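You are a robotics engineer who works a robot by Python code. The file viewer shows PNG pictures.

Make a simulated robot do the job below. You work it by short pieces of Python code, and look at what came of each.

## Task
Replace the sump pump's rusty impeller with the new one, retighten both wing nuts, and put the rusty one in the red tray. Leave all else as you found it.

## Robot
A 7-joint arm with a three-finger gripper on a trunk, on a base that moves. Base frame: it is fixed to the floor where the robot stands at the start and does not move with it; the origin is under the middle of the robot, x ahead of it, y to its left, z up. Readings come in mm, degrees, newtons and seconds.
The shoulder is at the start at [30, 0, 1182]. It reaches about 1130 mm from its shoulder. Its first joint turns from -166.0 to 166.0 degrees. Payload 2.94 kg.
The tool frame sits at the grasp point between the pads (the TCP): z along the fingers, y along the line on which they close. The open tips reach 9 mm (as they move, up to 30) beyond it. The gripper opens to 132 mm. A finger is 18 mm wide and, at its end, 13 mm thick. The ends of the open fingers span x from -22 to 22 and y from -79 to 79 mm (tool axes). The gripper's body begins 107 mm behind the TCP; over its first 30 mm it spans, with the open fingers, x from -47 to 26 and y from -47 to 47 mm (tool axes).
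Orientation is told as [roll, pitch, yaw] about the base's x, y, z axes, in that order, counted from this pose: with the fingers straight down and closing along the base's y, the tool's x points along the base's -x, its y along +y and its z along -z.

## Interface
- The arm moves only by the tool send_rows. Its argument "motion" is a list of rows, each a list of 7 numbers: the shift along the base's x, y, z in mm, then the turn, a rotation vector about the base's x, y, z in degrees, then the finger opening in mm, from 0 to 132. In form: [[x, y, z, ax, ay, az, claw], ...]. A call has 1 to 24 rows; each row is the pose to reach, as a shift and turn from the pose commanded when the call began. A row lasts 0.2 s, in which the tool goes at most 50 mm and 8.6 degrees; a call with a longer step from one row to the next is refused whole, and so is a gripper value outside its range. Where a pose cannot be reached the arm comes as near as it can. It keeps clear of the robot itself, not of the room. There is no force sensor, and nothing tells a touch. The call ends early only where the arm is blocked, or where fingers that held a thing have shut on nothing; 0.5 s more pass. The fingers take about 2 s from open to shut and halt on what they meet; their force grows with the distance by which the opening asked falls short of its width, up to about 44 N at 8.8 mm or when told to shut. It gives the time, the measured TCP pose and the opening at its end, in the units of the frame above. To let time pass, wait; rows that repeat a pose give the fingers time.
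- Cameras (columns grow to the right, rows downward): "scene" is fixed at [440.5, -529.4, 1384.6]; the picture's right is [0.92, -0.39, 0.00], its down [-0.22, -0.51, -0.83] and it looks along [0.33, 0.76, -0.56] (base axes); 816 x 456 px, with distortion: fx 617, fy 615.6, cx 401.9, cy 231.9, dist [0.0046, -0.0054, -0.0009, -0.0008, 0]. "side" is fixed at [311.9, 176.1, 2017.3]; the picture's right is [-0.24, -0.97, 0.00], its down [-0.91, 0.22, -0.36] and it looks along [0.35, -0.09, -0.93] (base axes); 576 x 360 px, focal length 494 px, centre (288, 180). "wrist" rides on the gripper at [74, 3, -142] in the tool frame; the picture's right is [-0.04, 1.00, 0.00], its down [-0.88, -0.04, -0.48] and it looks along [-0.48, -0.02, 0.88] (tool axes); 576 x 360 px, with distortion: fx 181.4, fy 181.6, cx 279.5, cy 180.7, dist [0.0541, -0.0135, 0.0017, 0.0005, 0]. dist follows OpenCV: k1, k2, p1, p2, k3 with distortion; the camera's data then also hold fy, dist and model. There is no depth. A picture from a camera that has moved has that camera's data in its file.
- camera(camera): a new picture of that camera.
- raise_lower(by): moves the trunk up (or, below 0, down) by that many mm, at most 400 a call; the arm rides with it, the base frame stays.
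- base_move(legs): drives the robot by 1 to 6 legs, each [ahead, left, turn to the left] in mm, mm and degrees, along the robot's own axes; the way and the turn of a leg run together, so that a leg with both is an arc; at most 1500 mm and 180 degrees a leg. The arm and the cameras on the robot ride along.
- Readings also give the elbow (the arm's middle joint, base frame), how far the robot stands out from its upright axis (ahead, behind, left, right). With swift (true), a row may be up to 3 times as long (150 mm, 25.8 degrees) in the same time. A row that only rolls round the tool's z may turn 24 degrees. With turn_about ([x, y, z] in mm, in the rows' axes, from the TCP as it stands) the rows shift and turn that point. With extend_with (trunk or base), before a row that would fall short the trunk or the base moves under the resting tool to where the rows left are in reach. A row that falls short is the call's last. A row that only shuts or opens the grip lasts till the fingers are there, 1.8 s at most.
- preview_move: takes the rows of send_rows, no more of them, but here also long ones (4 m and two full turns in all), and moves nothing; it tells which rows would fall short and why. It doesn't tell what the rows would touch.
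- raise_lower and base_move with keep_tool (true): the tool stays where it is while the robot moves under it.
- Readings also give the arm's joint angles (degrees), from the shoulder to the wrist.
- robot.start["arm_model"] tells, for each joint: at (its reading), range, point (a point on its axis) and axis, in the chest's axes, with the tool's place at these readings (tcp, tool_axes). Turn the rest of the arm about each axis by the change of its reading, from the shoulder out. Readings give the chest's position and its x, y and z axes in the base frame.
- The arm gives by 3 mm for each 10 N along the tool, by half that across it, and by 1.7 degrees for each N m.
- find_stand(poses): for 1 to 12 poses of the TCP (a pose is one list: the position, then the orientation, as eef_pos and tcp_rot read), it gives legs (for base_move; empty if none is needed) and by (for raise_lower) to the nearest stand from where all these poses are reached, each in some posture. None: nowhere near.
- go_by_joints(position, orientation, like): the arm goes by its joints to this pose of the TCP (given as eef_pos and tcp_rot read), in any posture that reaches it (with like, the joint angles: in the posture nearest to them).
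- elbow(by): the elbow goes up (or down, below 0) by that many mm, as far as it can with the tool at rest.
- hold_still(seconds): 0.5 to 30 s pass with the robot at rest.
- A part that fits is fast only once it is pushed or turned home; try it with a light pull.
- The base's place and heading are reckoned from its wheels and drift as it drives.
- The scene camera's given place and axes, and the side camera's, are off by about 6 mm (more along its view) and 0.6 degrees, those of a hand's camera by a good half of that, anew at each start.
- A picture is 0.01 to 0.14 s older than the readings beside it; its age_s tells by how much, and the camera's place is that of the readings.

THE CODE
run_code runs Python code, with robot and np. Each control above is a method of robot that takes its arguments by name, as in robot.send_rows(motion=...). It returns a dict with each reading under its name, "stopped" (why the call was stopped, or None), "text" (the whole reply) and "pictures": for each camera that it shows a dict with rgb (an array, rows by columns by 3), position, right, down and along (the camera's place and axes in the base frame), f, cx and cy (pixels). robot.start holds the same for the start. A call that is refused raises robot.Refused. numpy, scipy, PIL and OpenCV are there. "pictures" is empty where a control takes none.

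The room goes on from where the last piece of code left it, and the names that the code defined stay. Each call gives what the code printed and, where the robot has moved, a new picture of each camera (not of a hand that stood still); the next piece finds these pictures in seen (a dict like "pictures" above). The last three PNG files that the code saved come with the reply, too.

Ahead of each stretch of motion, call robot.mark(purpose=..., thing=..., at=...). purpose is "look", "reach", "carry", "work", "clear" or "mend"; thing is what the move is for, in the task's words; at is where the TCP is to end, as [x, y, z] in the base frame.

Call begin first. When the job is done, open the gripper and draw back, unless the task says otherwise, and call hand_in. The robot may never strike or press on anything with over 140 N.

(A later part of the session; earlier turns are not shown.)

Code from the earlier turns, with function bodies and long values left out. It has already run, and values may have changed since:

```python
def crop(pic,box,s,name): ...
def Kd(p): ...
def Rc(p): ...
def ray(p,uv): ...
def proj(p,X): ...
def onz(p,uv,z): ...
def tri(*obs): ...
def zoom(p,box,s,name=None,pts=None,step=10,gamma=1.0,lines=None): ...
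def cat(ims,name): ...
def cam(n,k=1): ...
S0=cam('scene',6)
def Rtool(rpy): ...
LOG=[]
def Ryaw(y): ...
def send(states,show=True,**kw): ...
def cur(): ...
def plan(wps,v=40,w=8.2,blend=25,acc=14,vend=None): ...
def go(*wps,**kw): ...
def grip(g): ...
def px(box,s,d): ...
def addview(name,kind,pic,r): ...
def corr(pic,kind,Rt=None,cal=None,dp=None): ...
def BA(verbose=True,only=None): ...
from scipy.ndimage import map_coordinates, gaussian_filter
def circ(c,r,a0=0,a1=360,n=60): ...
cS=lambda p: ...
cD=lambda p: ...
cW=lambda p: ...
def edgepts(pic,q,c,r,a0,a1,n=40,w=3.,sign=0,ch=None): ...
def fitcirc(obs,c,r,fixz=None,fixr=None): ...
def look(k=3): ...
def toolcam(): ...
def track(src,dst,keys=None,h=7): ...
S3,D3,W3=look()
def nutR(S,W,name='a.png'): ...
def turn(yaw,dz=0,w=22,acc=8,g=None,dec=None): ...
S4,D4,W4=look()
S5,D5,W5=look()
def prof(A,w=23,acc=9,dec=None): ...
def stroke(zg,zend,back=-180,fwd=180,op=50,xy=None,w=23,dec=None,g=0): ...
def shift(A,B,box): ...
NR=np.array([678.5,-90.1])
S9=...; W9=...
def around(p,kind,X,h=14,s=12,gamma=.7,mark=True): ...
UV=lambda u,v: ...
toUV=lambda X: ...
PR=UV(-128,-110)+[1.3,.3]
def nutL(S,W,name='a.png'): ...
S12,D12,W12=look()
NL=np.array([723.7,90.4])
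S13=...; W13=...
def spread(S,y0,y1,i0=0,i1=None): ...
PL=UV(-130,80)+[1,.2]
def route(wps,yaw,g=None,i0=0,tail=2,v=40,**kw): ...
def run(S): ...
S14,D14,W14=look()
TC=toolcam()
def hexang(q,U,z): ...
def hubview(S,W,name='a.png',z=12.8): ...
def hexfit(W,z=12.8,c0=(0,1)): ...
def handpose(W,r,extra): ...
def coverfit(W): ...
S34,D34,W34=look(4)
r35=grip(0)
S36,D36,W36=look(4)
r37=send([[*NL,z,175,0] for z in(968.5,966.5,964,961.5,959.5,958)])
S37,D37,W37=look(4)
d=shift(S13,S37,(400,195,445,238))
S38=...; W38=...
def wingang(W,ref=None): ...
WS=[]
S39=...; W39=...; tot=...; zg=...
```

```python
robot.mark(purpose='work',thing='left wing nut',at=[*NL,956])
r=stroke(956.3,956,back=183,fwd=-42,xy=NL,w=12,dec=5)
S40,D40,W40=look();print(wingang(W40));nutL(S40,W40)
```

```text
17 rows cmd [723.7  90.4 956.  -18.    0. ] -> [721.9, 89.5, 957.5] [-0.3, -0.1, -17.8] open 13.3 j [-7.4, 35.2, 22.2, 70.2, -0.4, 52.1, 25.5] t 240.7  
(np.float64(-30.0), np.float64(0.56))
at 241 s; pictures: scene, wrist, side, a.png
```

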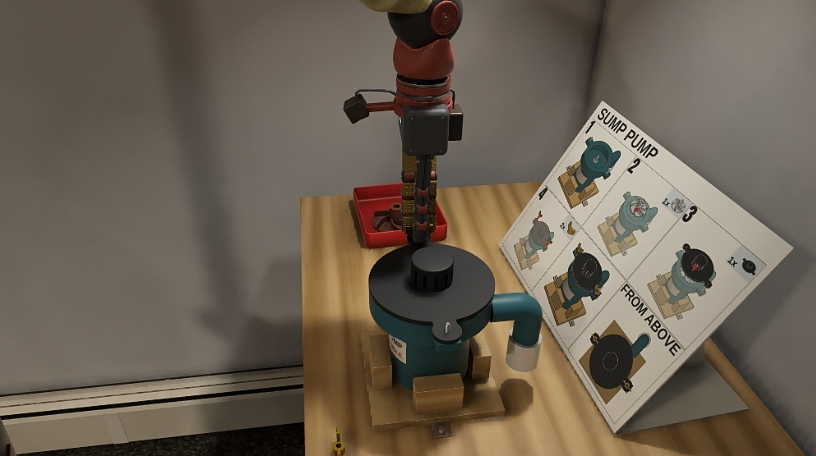

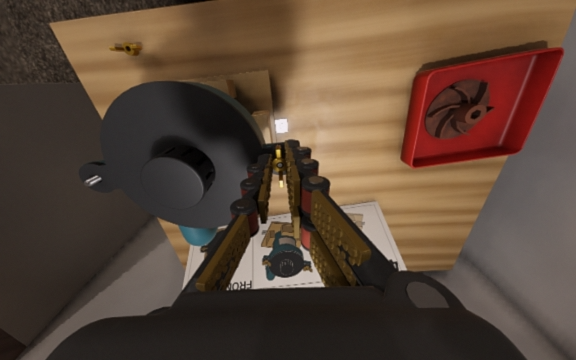

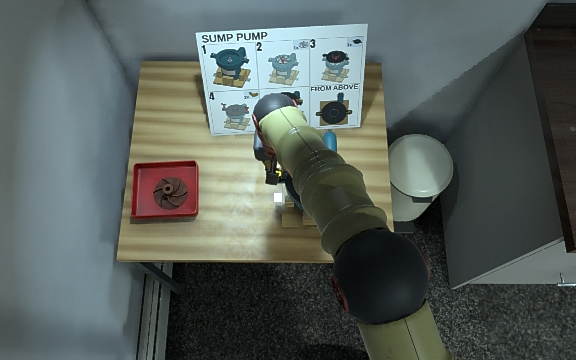

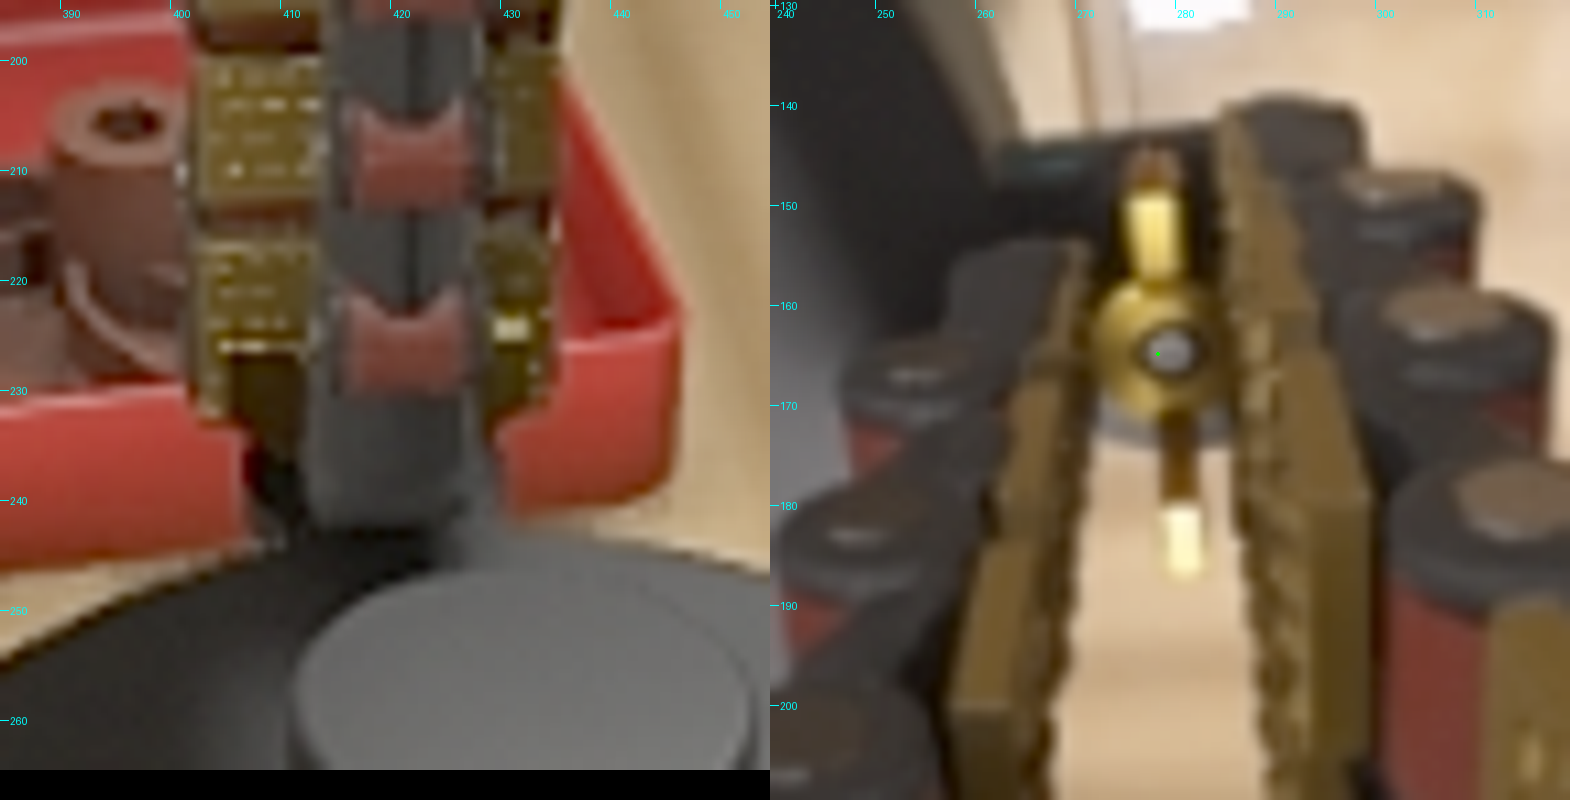

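```python
r=turn(-43,w=10,acc=5)
S41,D41,W41=look();nutL(S41,W41)
```

```text
4 rows cmd [723.7  90.4 956.  -43.    0. ] -> [721.4, 89.6, 957.4] [-0.3, -0.1, -42.3] open 12.6 j [-7.4, 35.2, 22.3, 70.2, -0.3, 52.1, 49.9] t 241.9
at 242 s; pictures: scene, wrist, side, a.png
```

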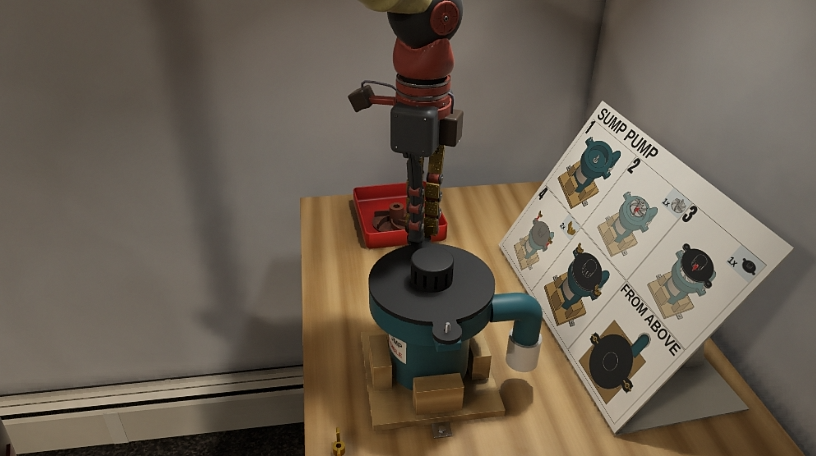

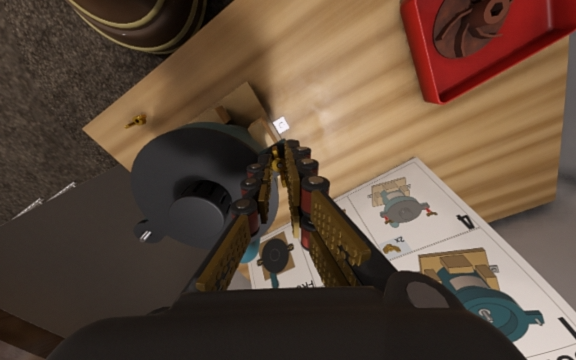

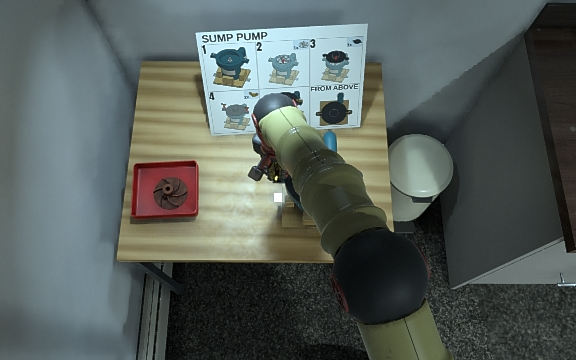

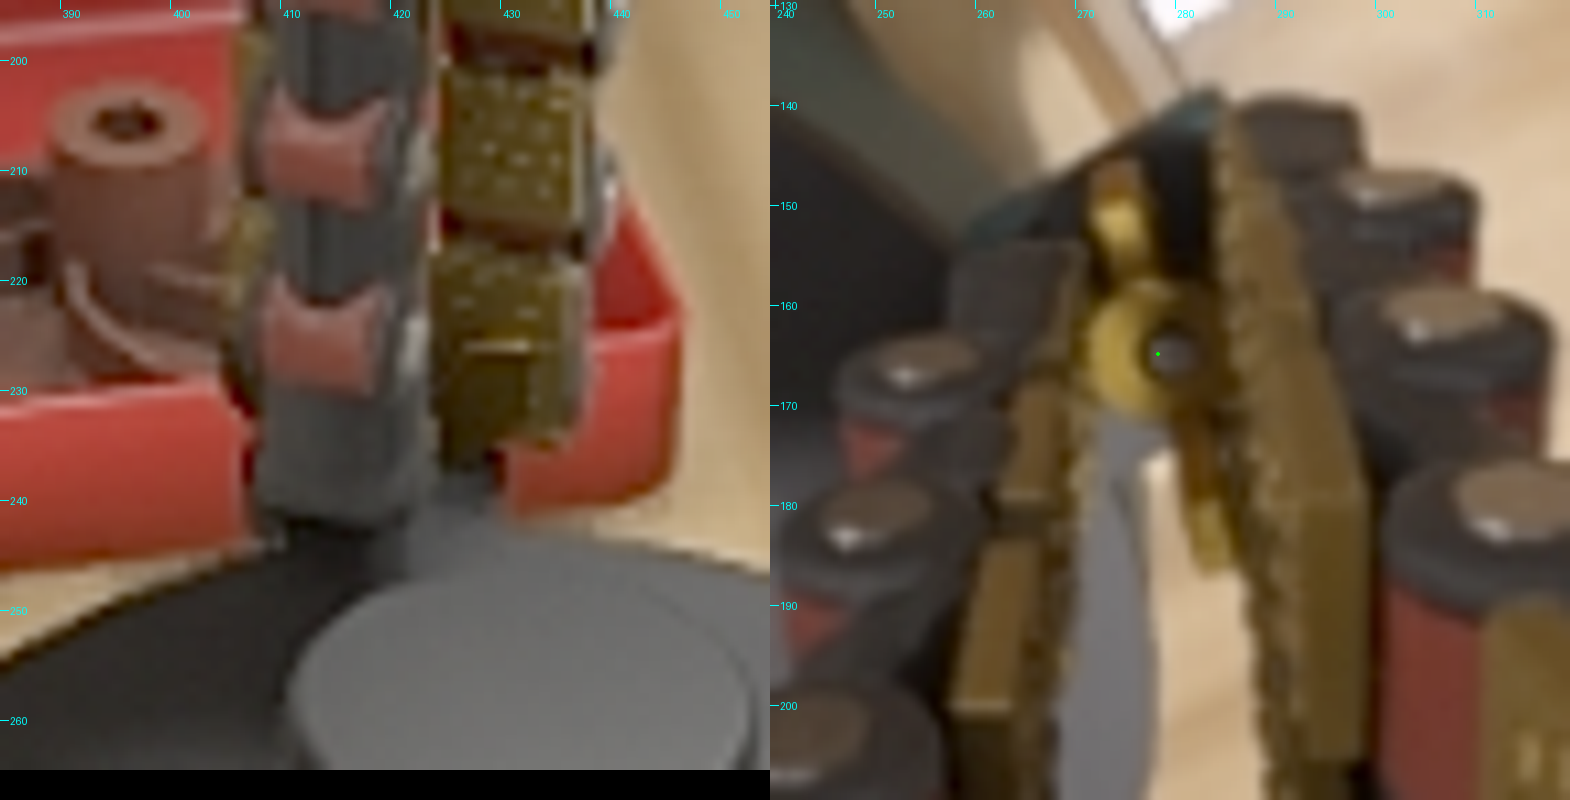

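```python
r=turn(-53,w=5,acc=4)
S42,D42,W42=look();nutL(S42,W42)
cat([zoom(W,(262,138,298,195),14,gamma=.6,step=5) for W in [W40,W41,W42]],'b.png')
```

```text
3 rows cmd [723.7  90.4 956.  -53.    0. ] -> [721.8, 89.5, 957.6] [-0.5, -0.2, -52.2] open 13.5 j [-7.5, 35.2, 22.3, 70.1, -0.5, 52.3, 60.0] t 242.9
at 243 s; pictures: scene, wrist, side, a.png, b.png
```

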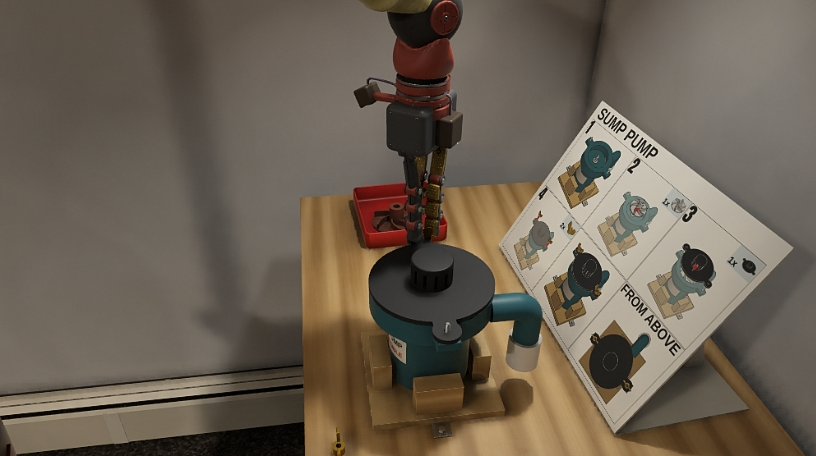

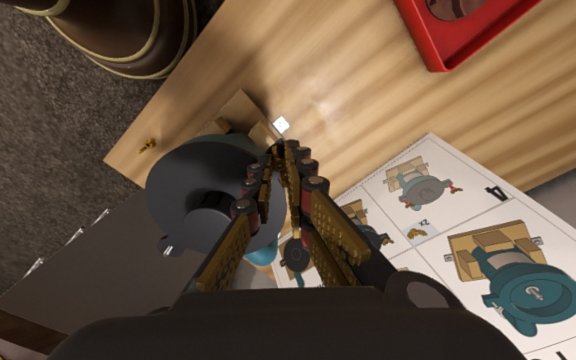

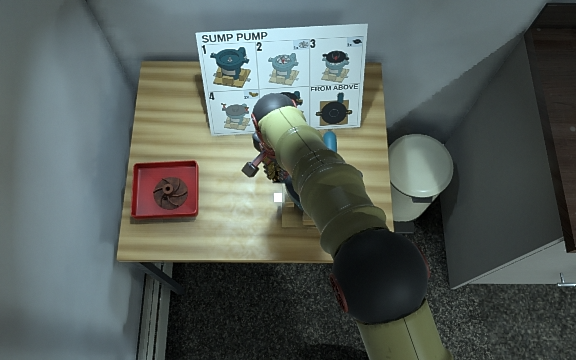

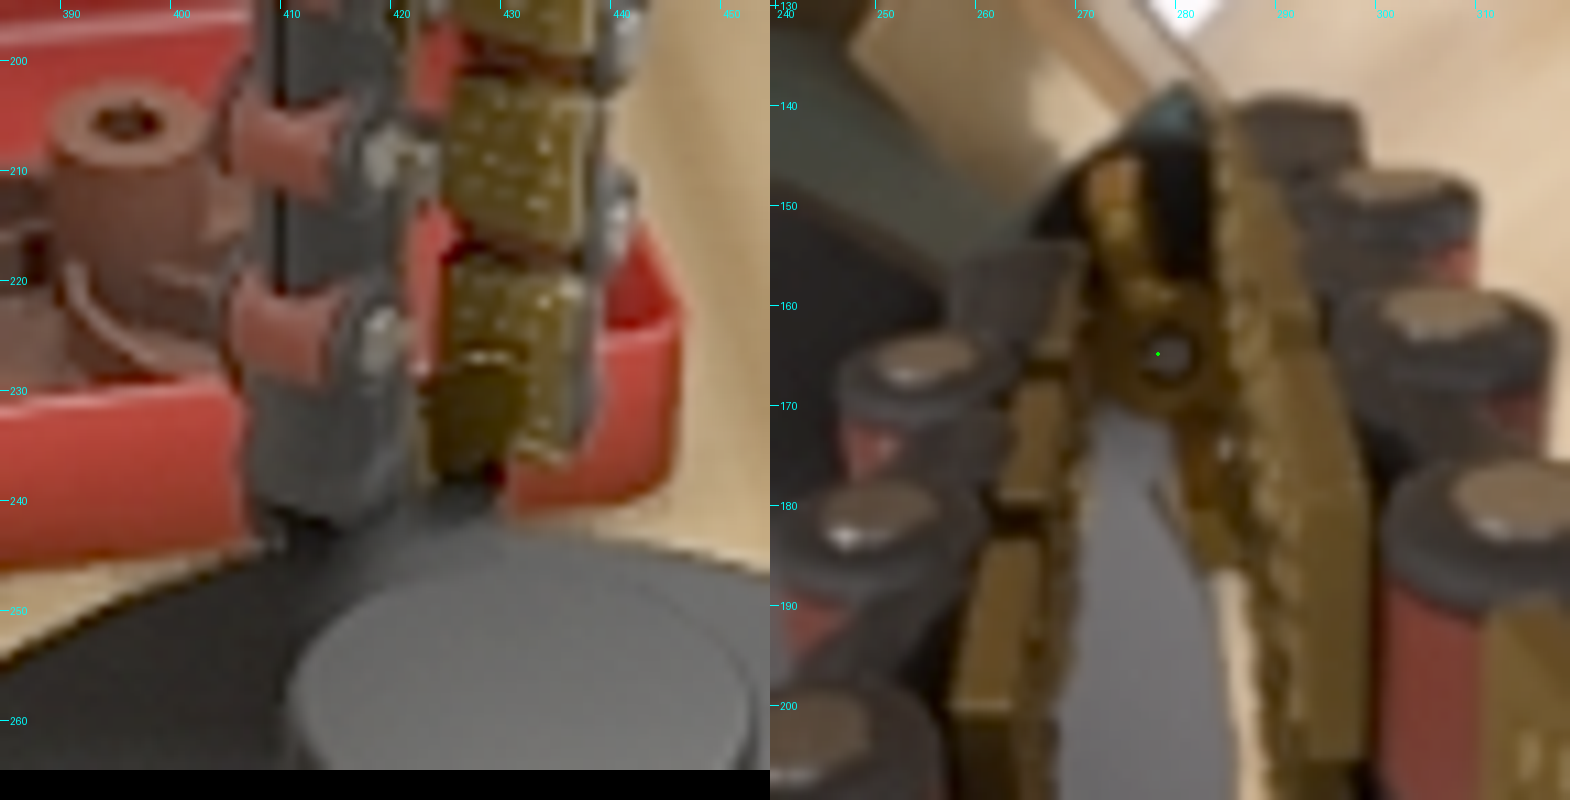

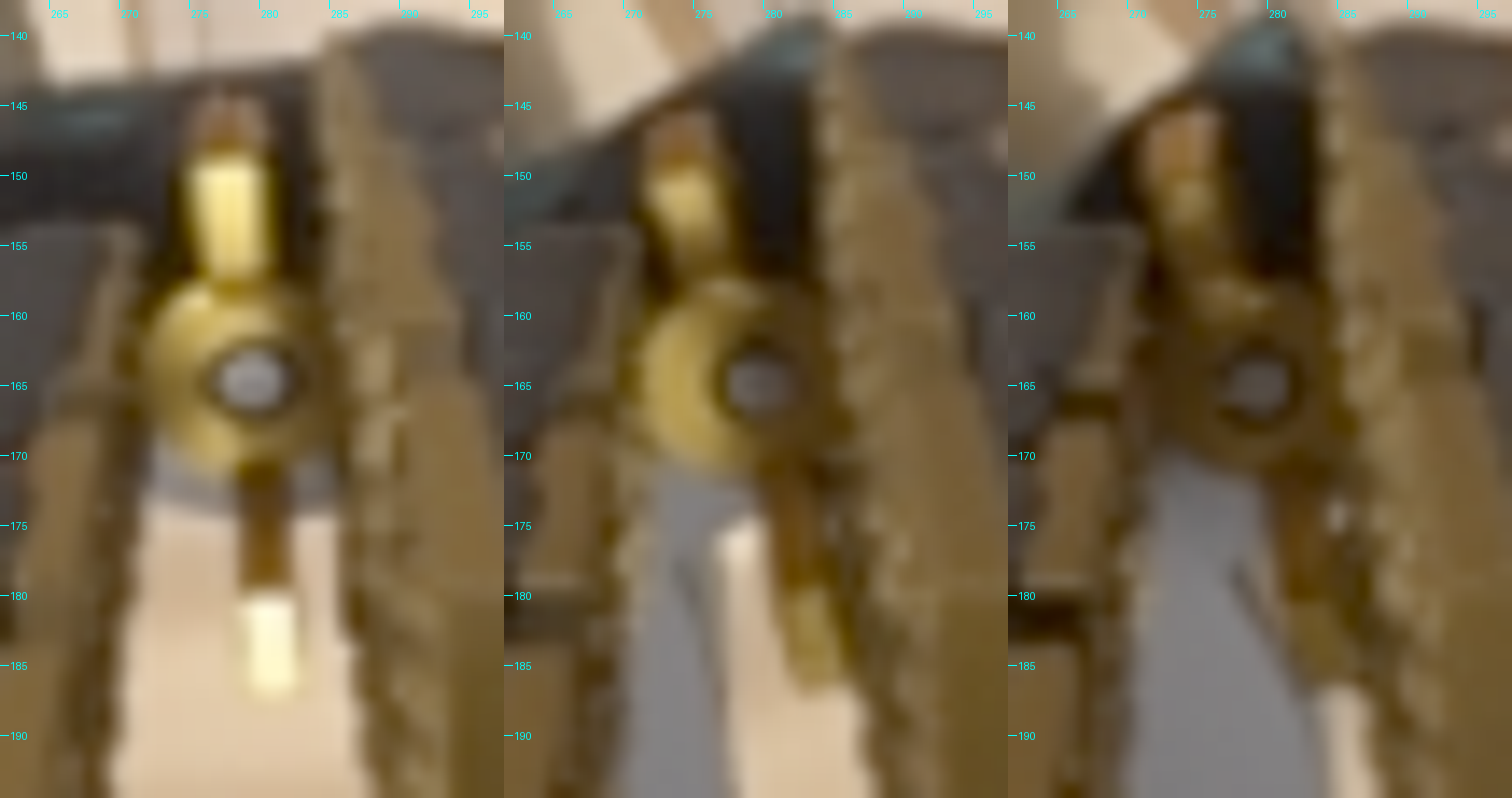

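```python
r=turn(-68,w=6,acc=4)
S43,D43,W43=look()
cat([zoom(W,(262,138,298,195),14,gamma=.5,step=5) for W in [W41,W42,W43]],'b.png')
```

```text
4 rows cmd [723.7  90.4 956.  -68.    0. ] -> [721.9, 89.7, 957.6] [-0.6, -0.2, -66.8] open 13.4 j [-7.4, 35.5, 22.2, 69.8, -0.3, 52.7, 74.4] t 244.0
at 244 s; pictures: scene, wrist, side, b.png
```

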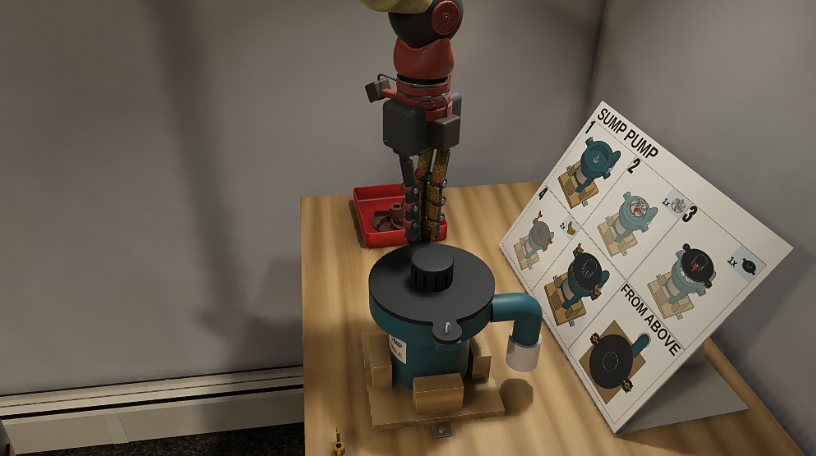

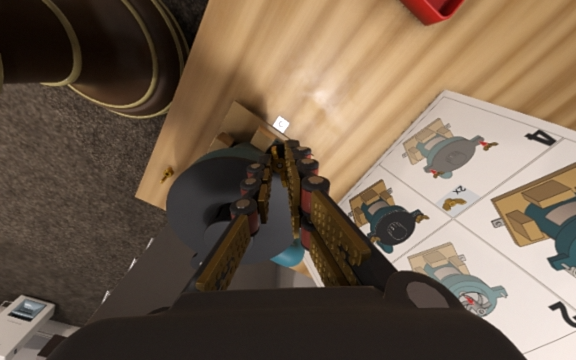

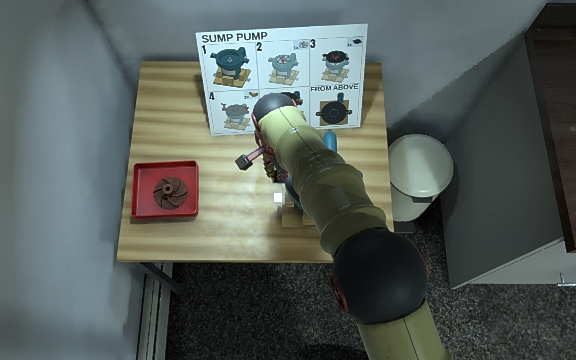

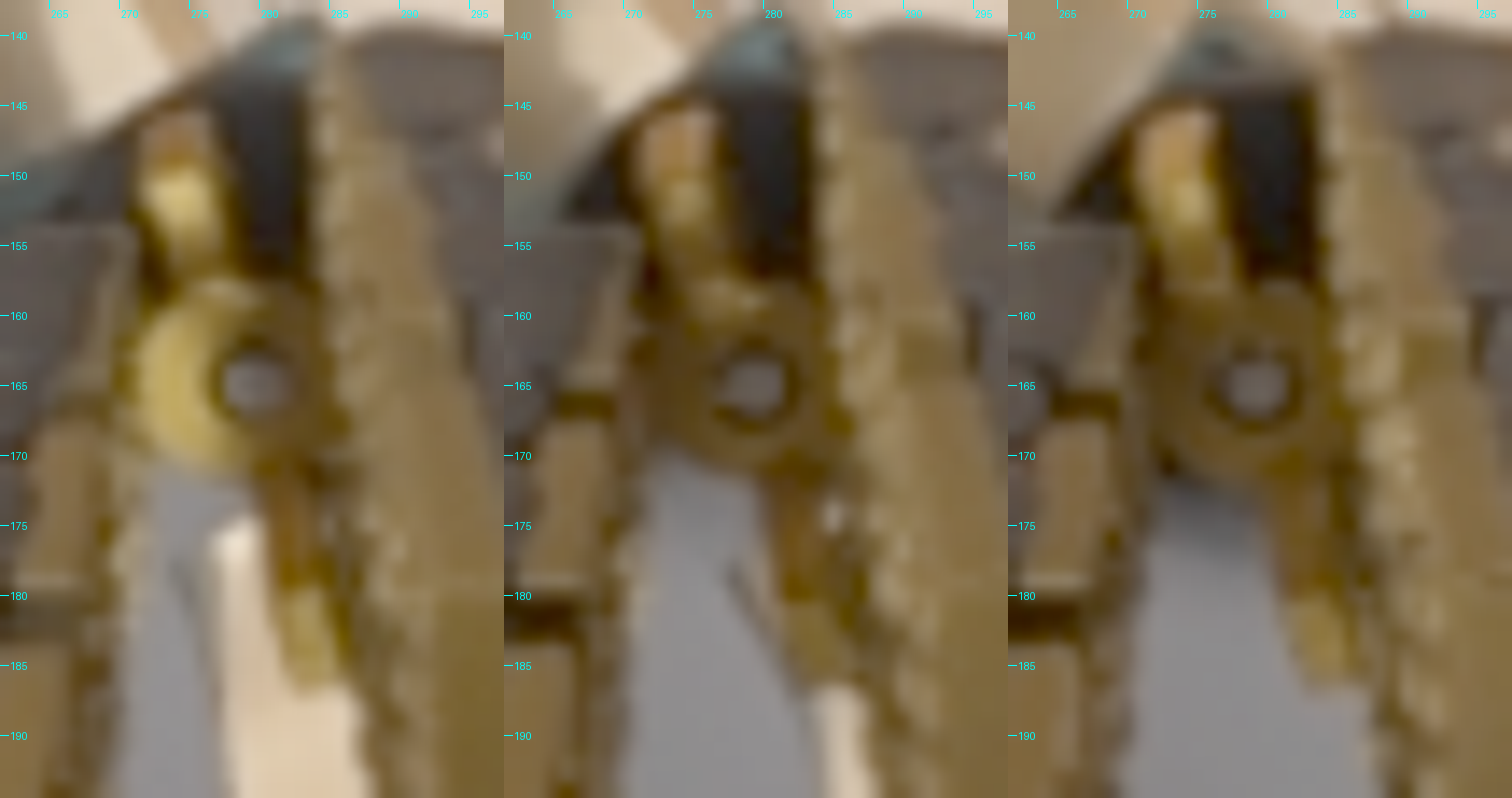

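```python
robot.mark(purpose='clear',thing='left wing nut',at=[*NL,1005])
send([[*NL,956,-68,34]])
W44=cam('wrist',3);r44=LOG[-1]
robot.mark(purpose='reach',thing='right wing nut',at=[*PR,790])
r45=run(route([[*NL,1010],[*UV(-100,-20),1006],[*PR,975],[*PR,790]],75.7,g=34,i0=2,tail=3,acc=12,vend=6,blend=35))
S45,D45,W45=look(4)
cat([zoom(S45,(300,376,380,456),10,gamma=.6),zoom(W45,(240,130,320,210),10,gamma=.7,pts=proj(TC,[0,0,22]))],'a.png')
cat([zoom(S,(398,208,442,256),14,gamma=.6) for S in(S0,S45)]+[zoom(W44,(255,135,305,195),11,gamma=.6)],'b.png')
```

```text
1 rows cmd [723.7  90.4 956.  -68.   34. ] -> [721.7, 90.1, 956.8] [-0.2, -0.2, -68.1] open 33.7 j [-7.5, 35.2, 22.5, 70.2, -0.3, 52.0, 75.7] t 244.9  
22 rows cmd [550.7 -75.  790.   75.7  34. ] -> [548.3, -74.7, 790.2] [-0.1, 0.0, 75.7] open 33.7 j [8.3, 27.2, 40.2, 90.6, 0.0, 21.6, -84.0] t 250.4
at 250 s; pictures: scene, wrist, side, a.png, b.png
```

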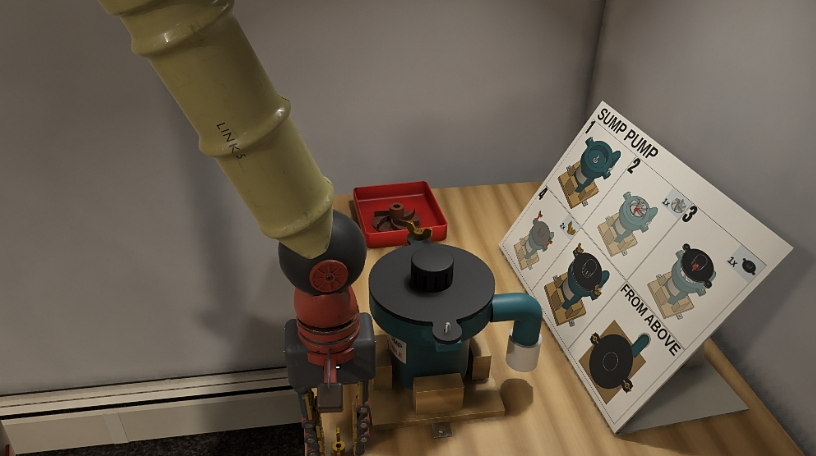

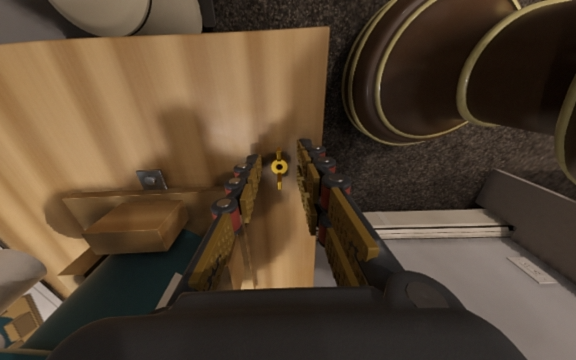

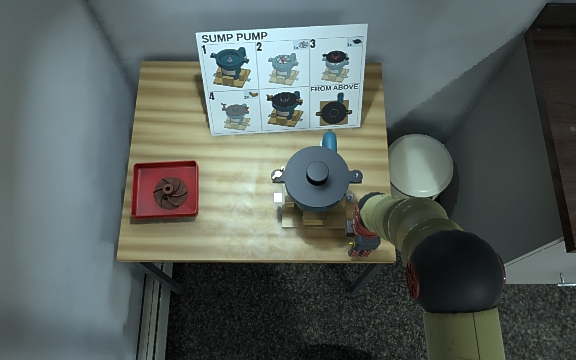

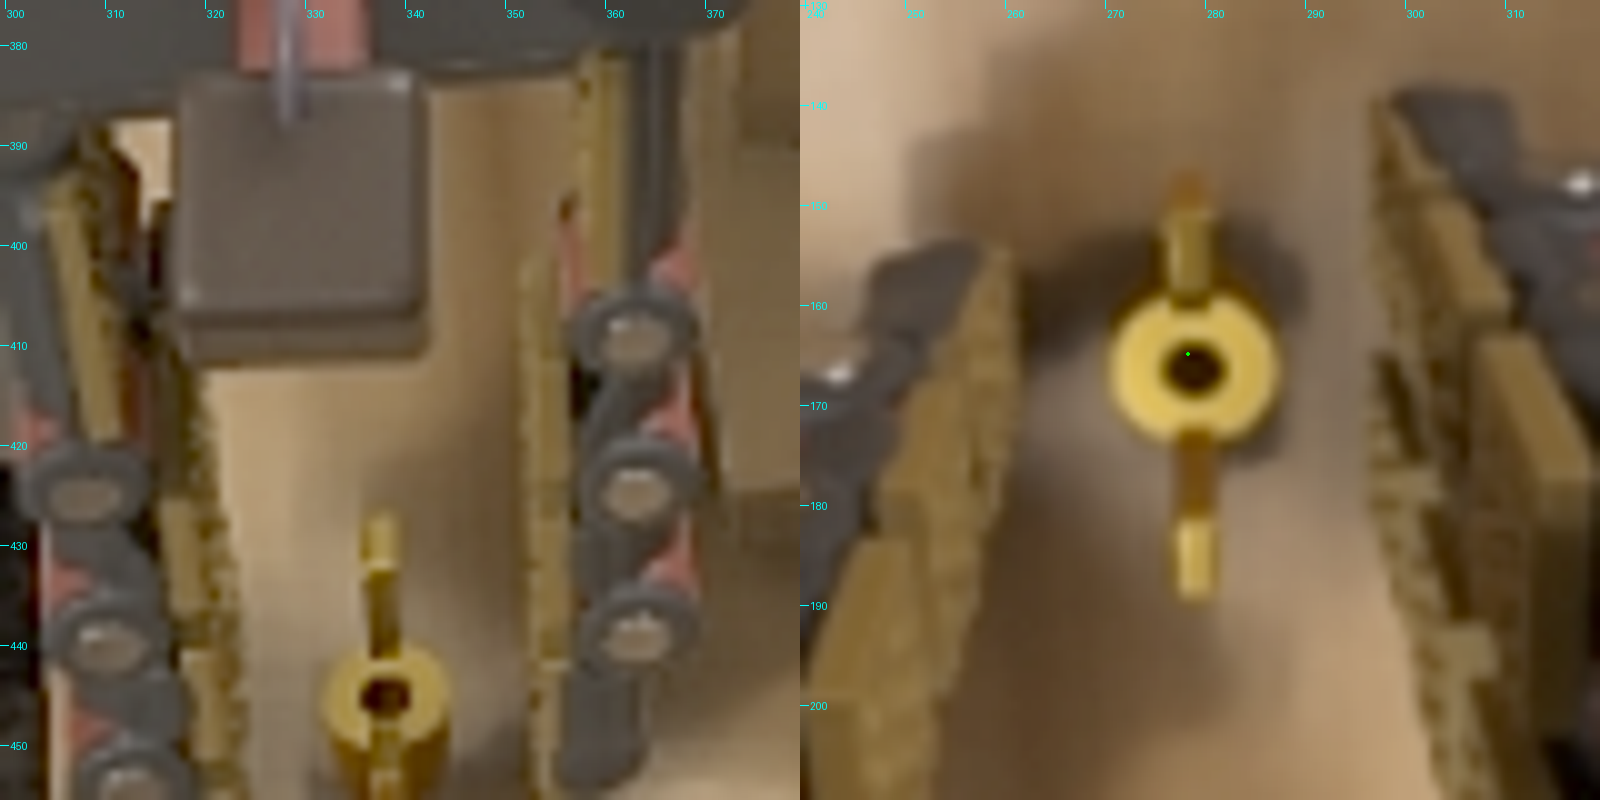

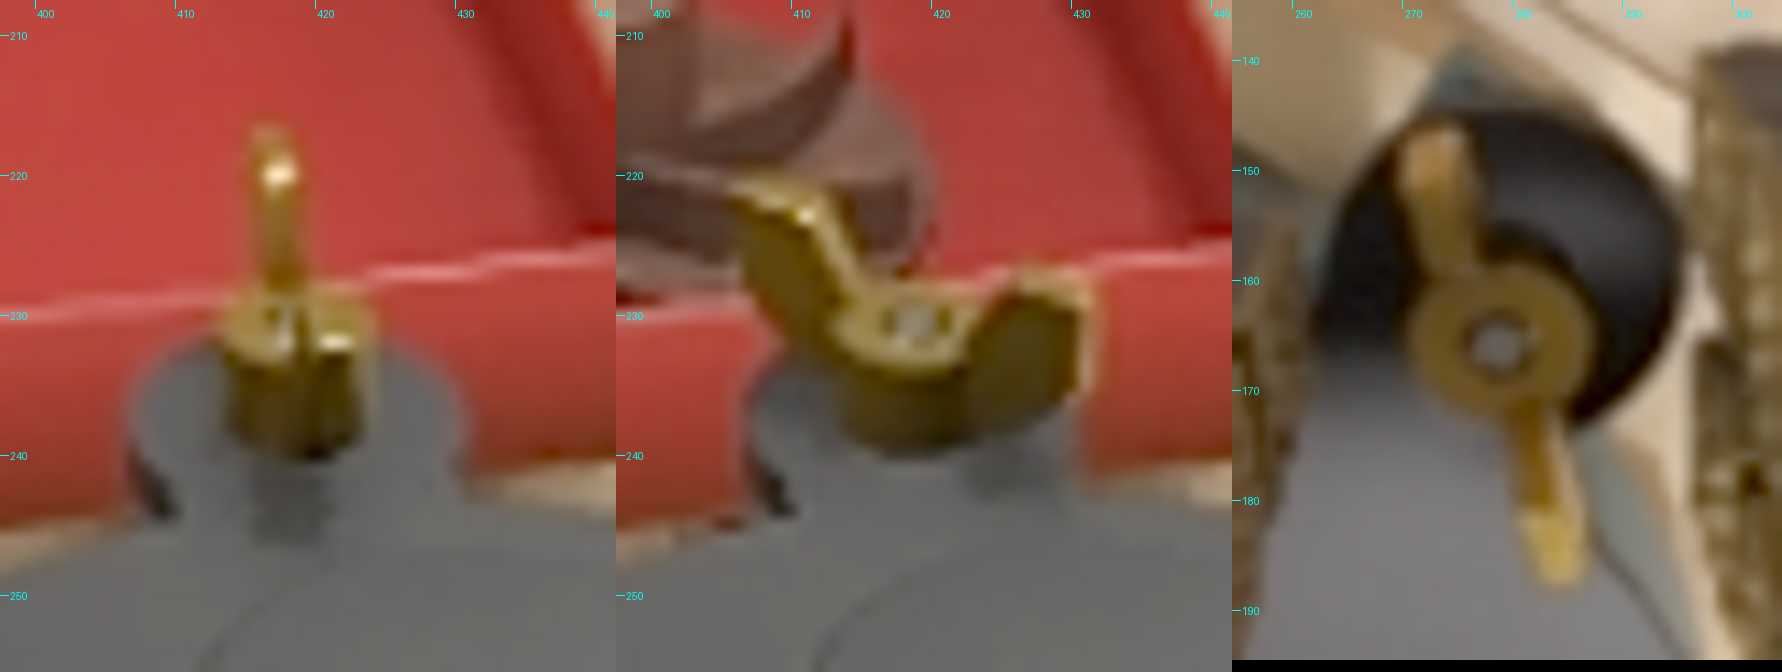

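```python
r46=grip(0)
assert abs(r46['opening']-13.2)<1.2
robot.mark(purpose='carry',thing='right wing nut',at=[*NR,970.5])
r47=run(route([[*PR,998],[*NR,994],[*NR,970.5]],160,i0=4,tail=2,acc=10,vend=5,blend=40))
S47,D47,W47=look(4)
nutR(S47,W47)
cat([zoom(W,(250,105,300,195),11,gamma=.7,step=5) for W in(W5,W9,W47)],'b.png')
cat([zoom(S,(436,304,460,346),16,gamma=.6,step=5) for S in(S45,S5,S9,S47)],'c.png')
print(shift(S9,S47,(425,285,475,325)))
```

```text
1 rows cmd [550.7 -75.  790.   75.7   0. ] -> [550.1, -73.4, 791.0] [-0.1, 0.1, 75.7] open 13.5 j [8.2, 27.2, 40.1, 90.4, -0.1, 21.8, -83.9] t 251.6  
16 rows cmd [678.5 -90.1 970.5 160.    0. ] -> [678.0, -88.7, 971.4] [0.0, -0.1, 159.9] open 13.5 j [7.9, 27.5, 25.7, 77.5, 0.1, 49.1, -167.9] t 255.2  
(array([ 0.22, -4.64]), np.float64(0.89))
at 255 s; pictures: scene, wrist, side, a.png, b.png, c.png
```

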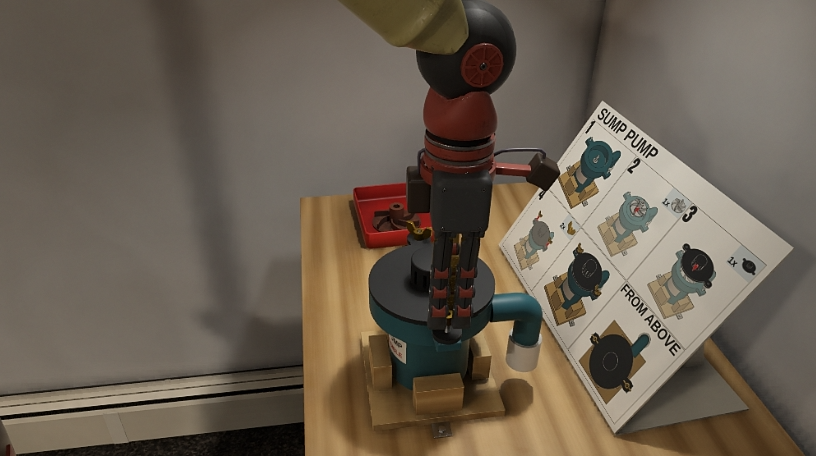

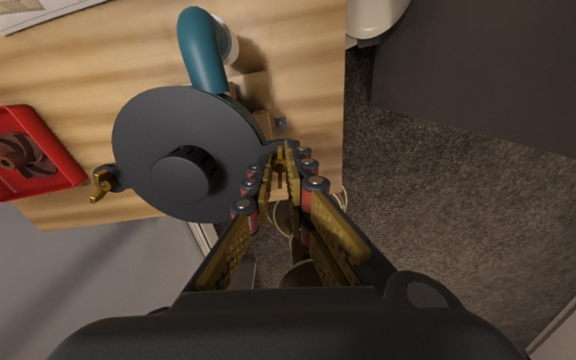

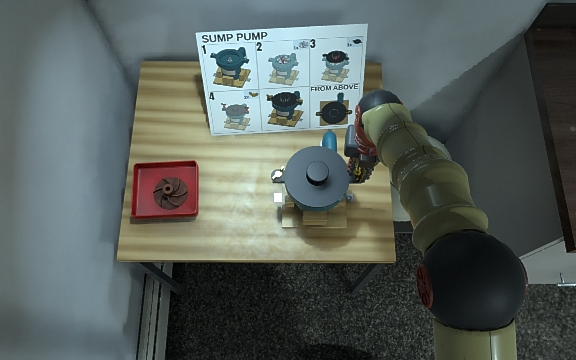

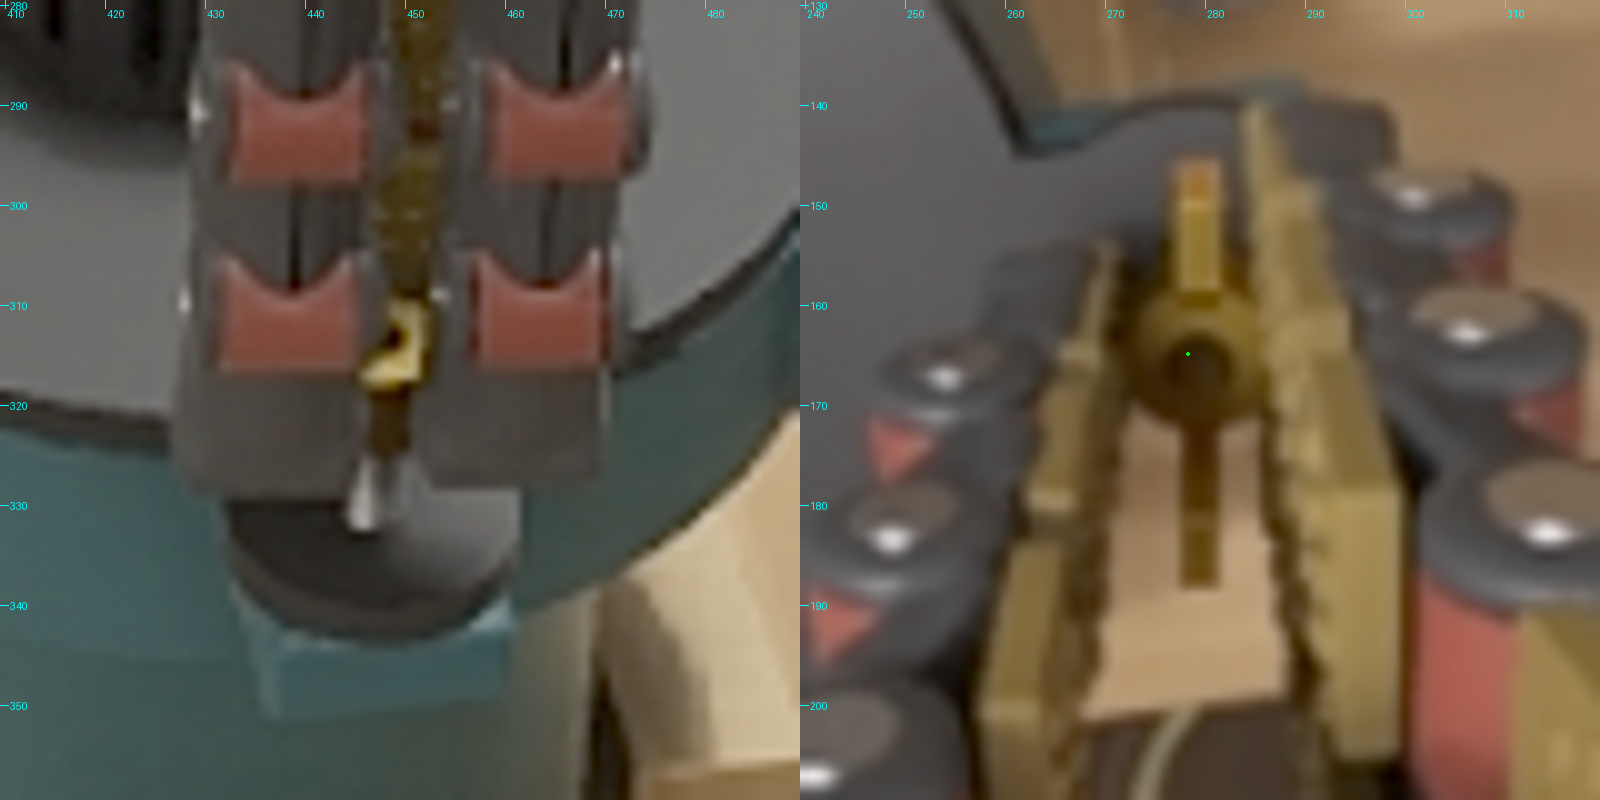

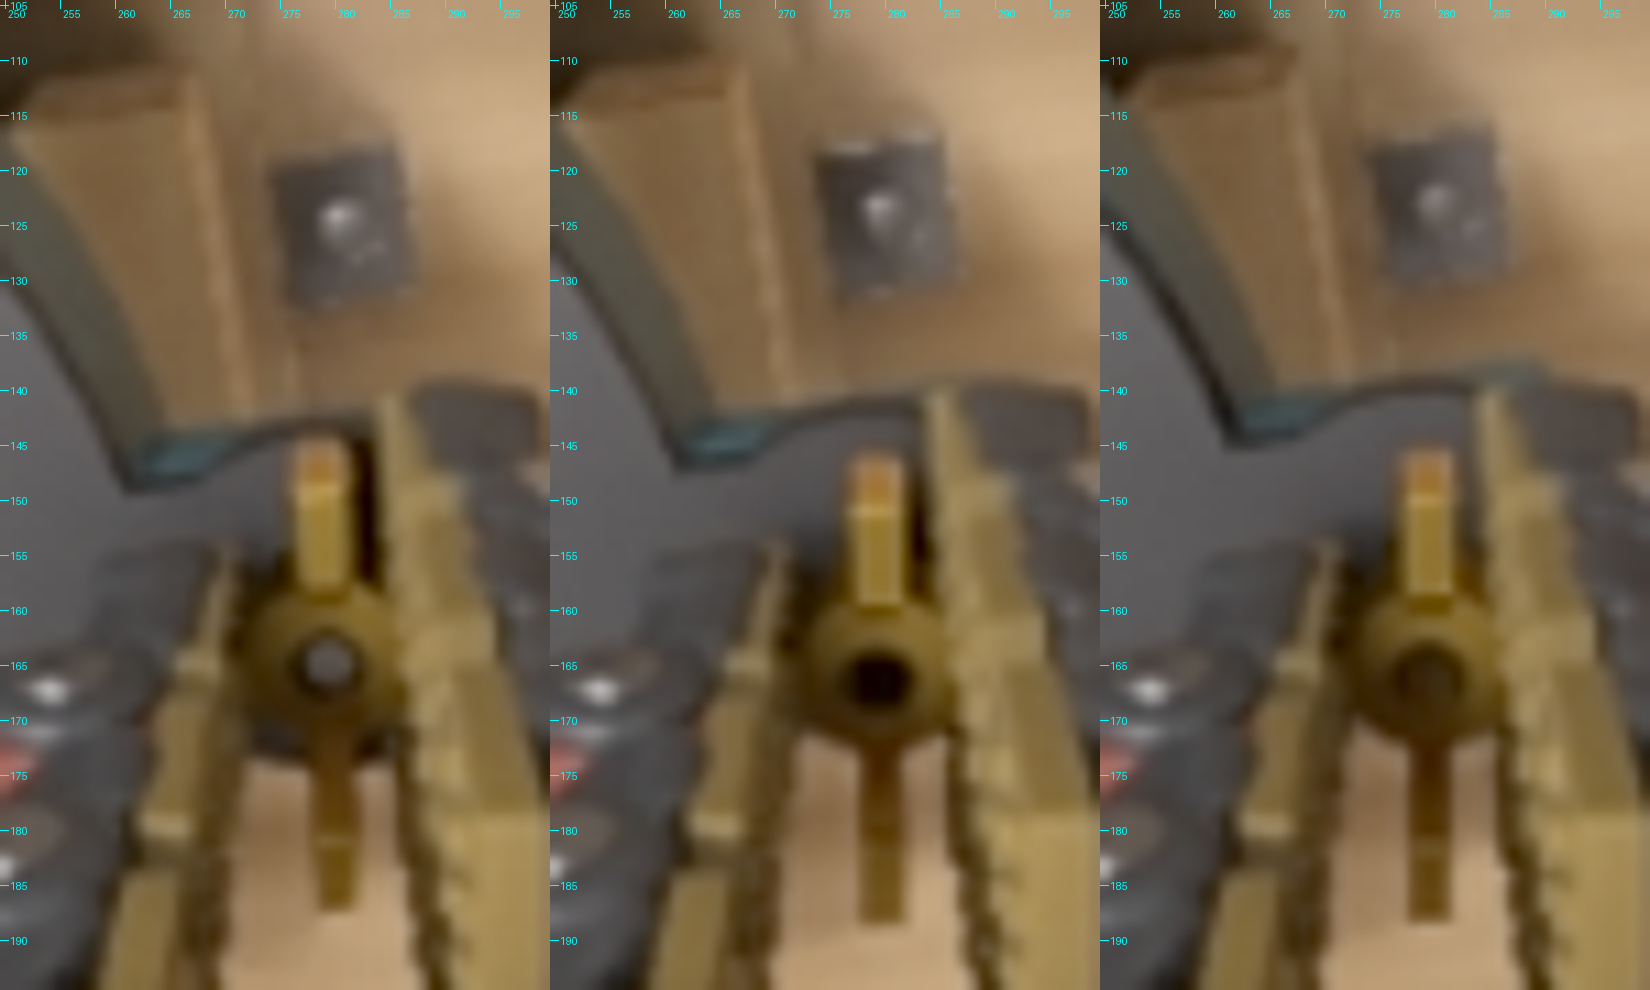

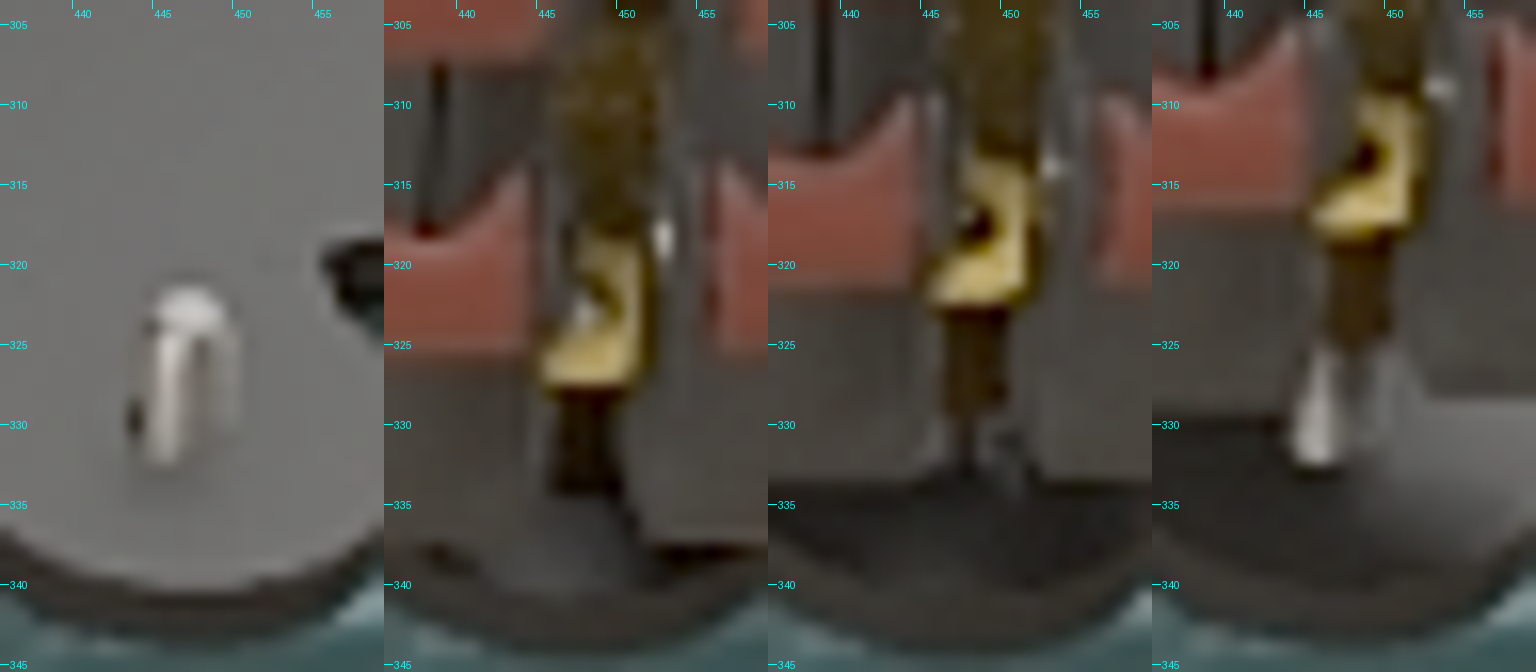

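```python
robot.mark(purpose='carry',thing='right wing nut',at=[*NR,958])
r48=send([[*NR,z,160,0] for z in(968.5,966.5,964,961.5,959.5,958)])
S48,D48,W48=look(4)
nutR(S48,W48,'a.png');print(shift(S9,S48,(425,285,475,325)))
if r48['eef_pos'][2]<963 and not r48['stopped']:
    robot.mark(purpose='work',thing='right wing nut',at=[*NR,957.2])
    r49=turn(-174,dz=-.8,w=20,acc=7)
    S49,D49,W49=look(4);nutR(S49,W49,'b.png')
```

```text
6 rows cmd [678.5 -90.1 958.  160.    0. ] -> [677.6, -89.2, 961.4] [-0.1, 0.0, 159.8] open 13.5 j [8.1, 28.3, 26.1, 77.2, 0.3, 48.2, -168.1] t 256.5  
(array([0.41, 2.71]), np.float64(0.89))
19 rows cmd [ 678.5  -90.1  957.2 -174.     0. ] -> [677.4, -90.0, 959.6] [-0.3, -0.2, -174.1] open 13.5 j [8.1, 28.0, 26.8, 76.7, 0.4, 48.3, 165.6] t 260.7
at 261 s; pictures: scene, wrist, side, a.png, b.png
```

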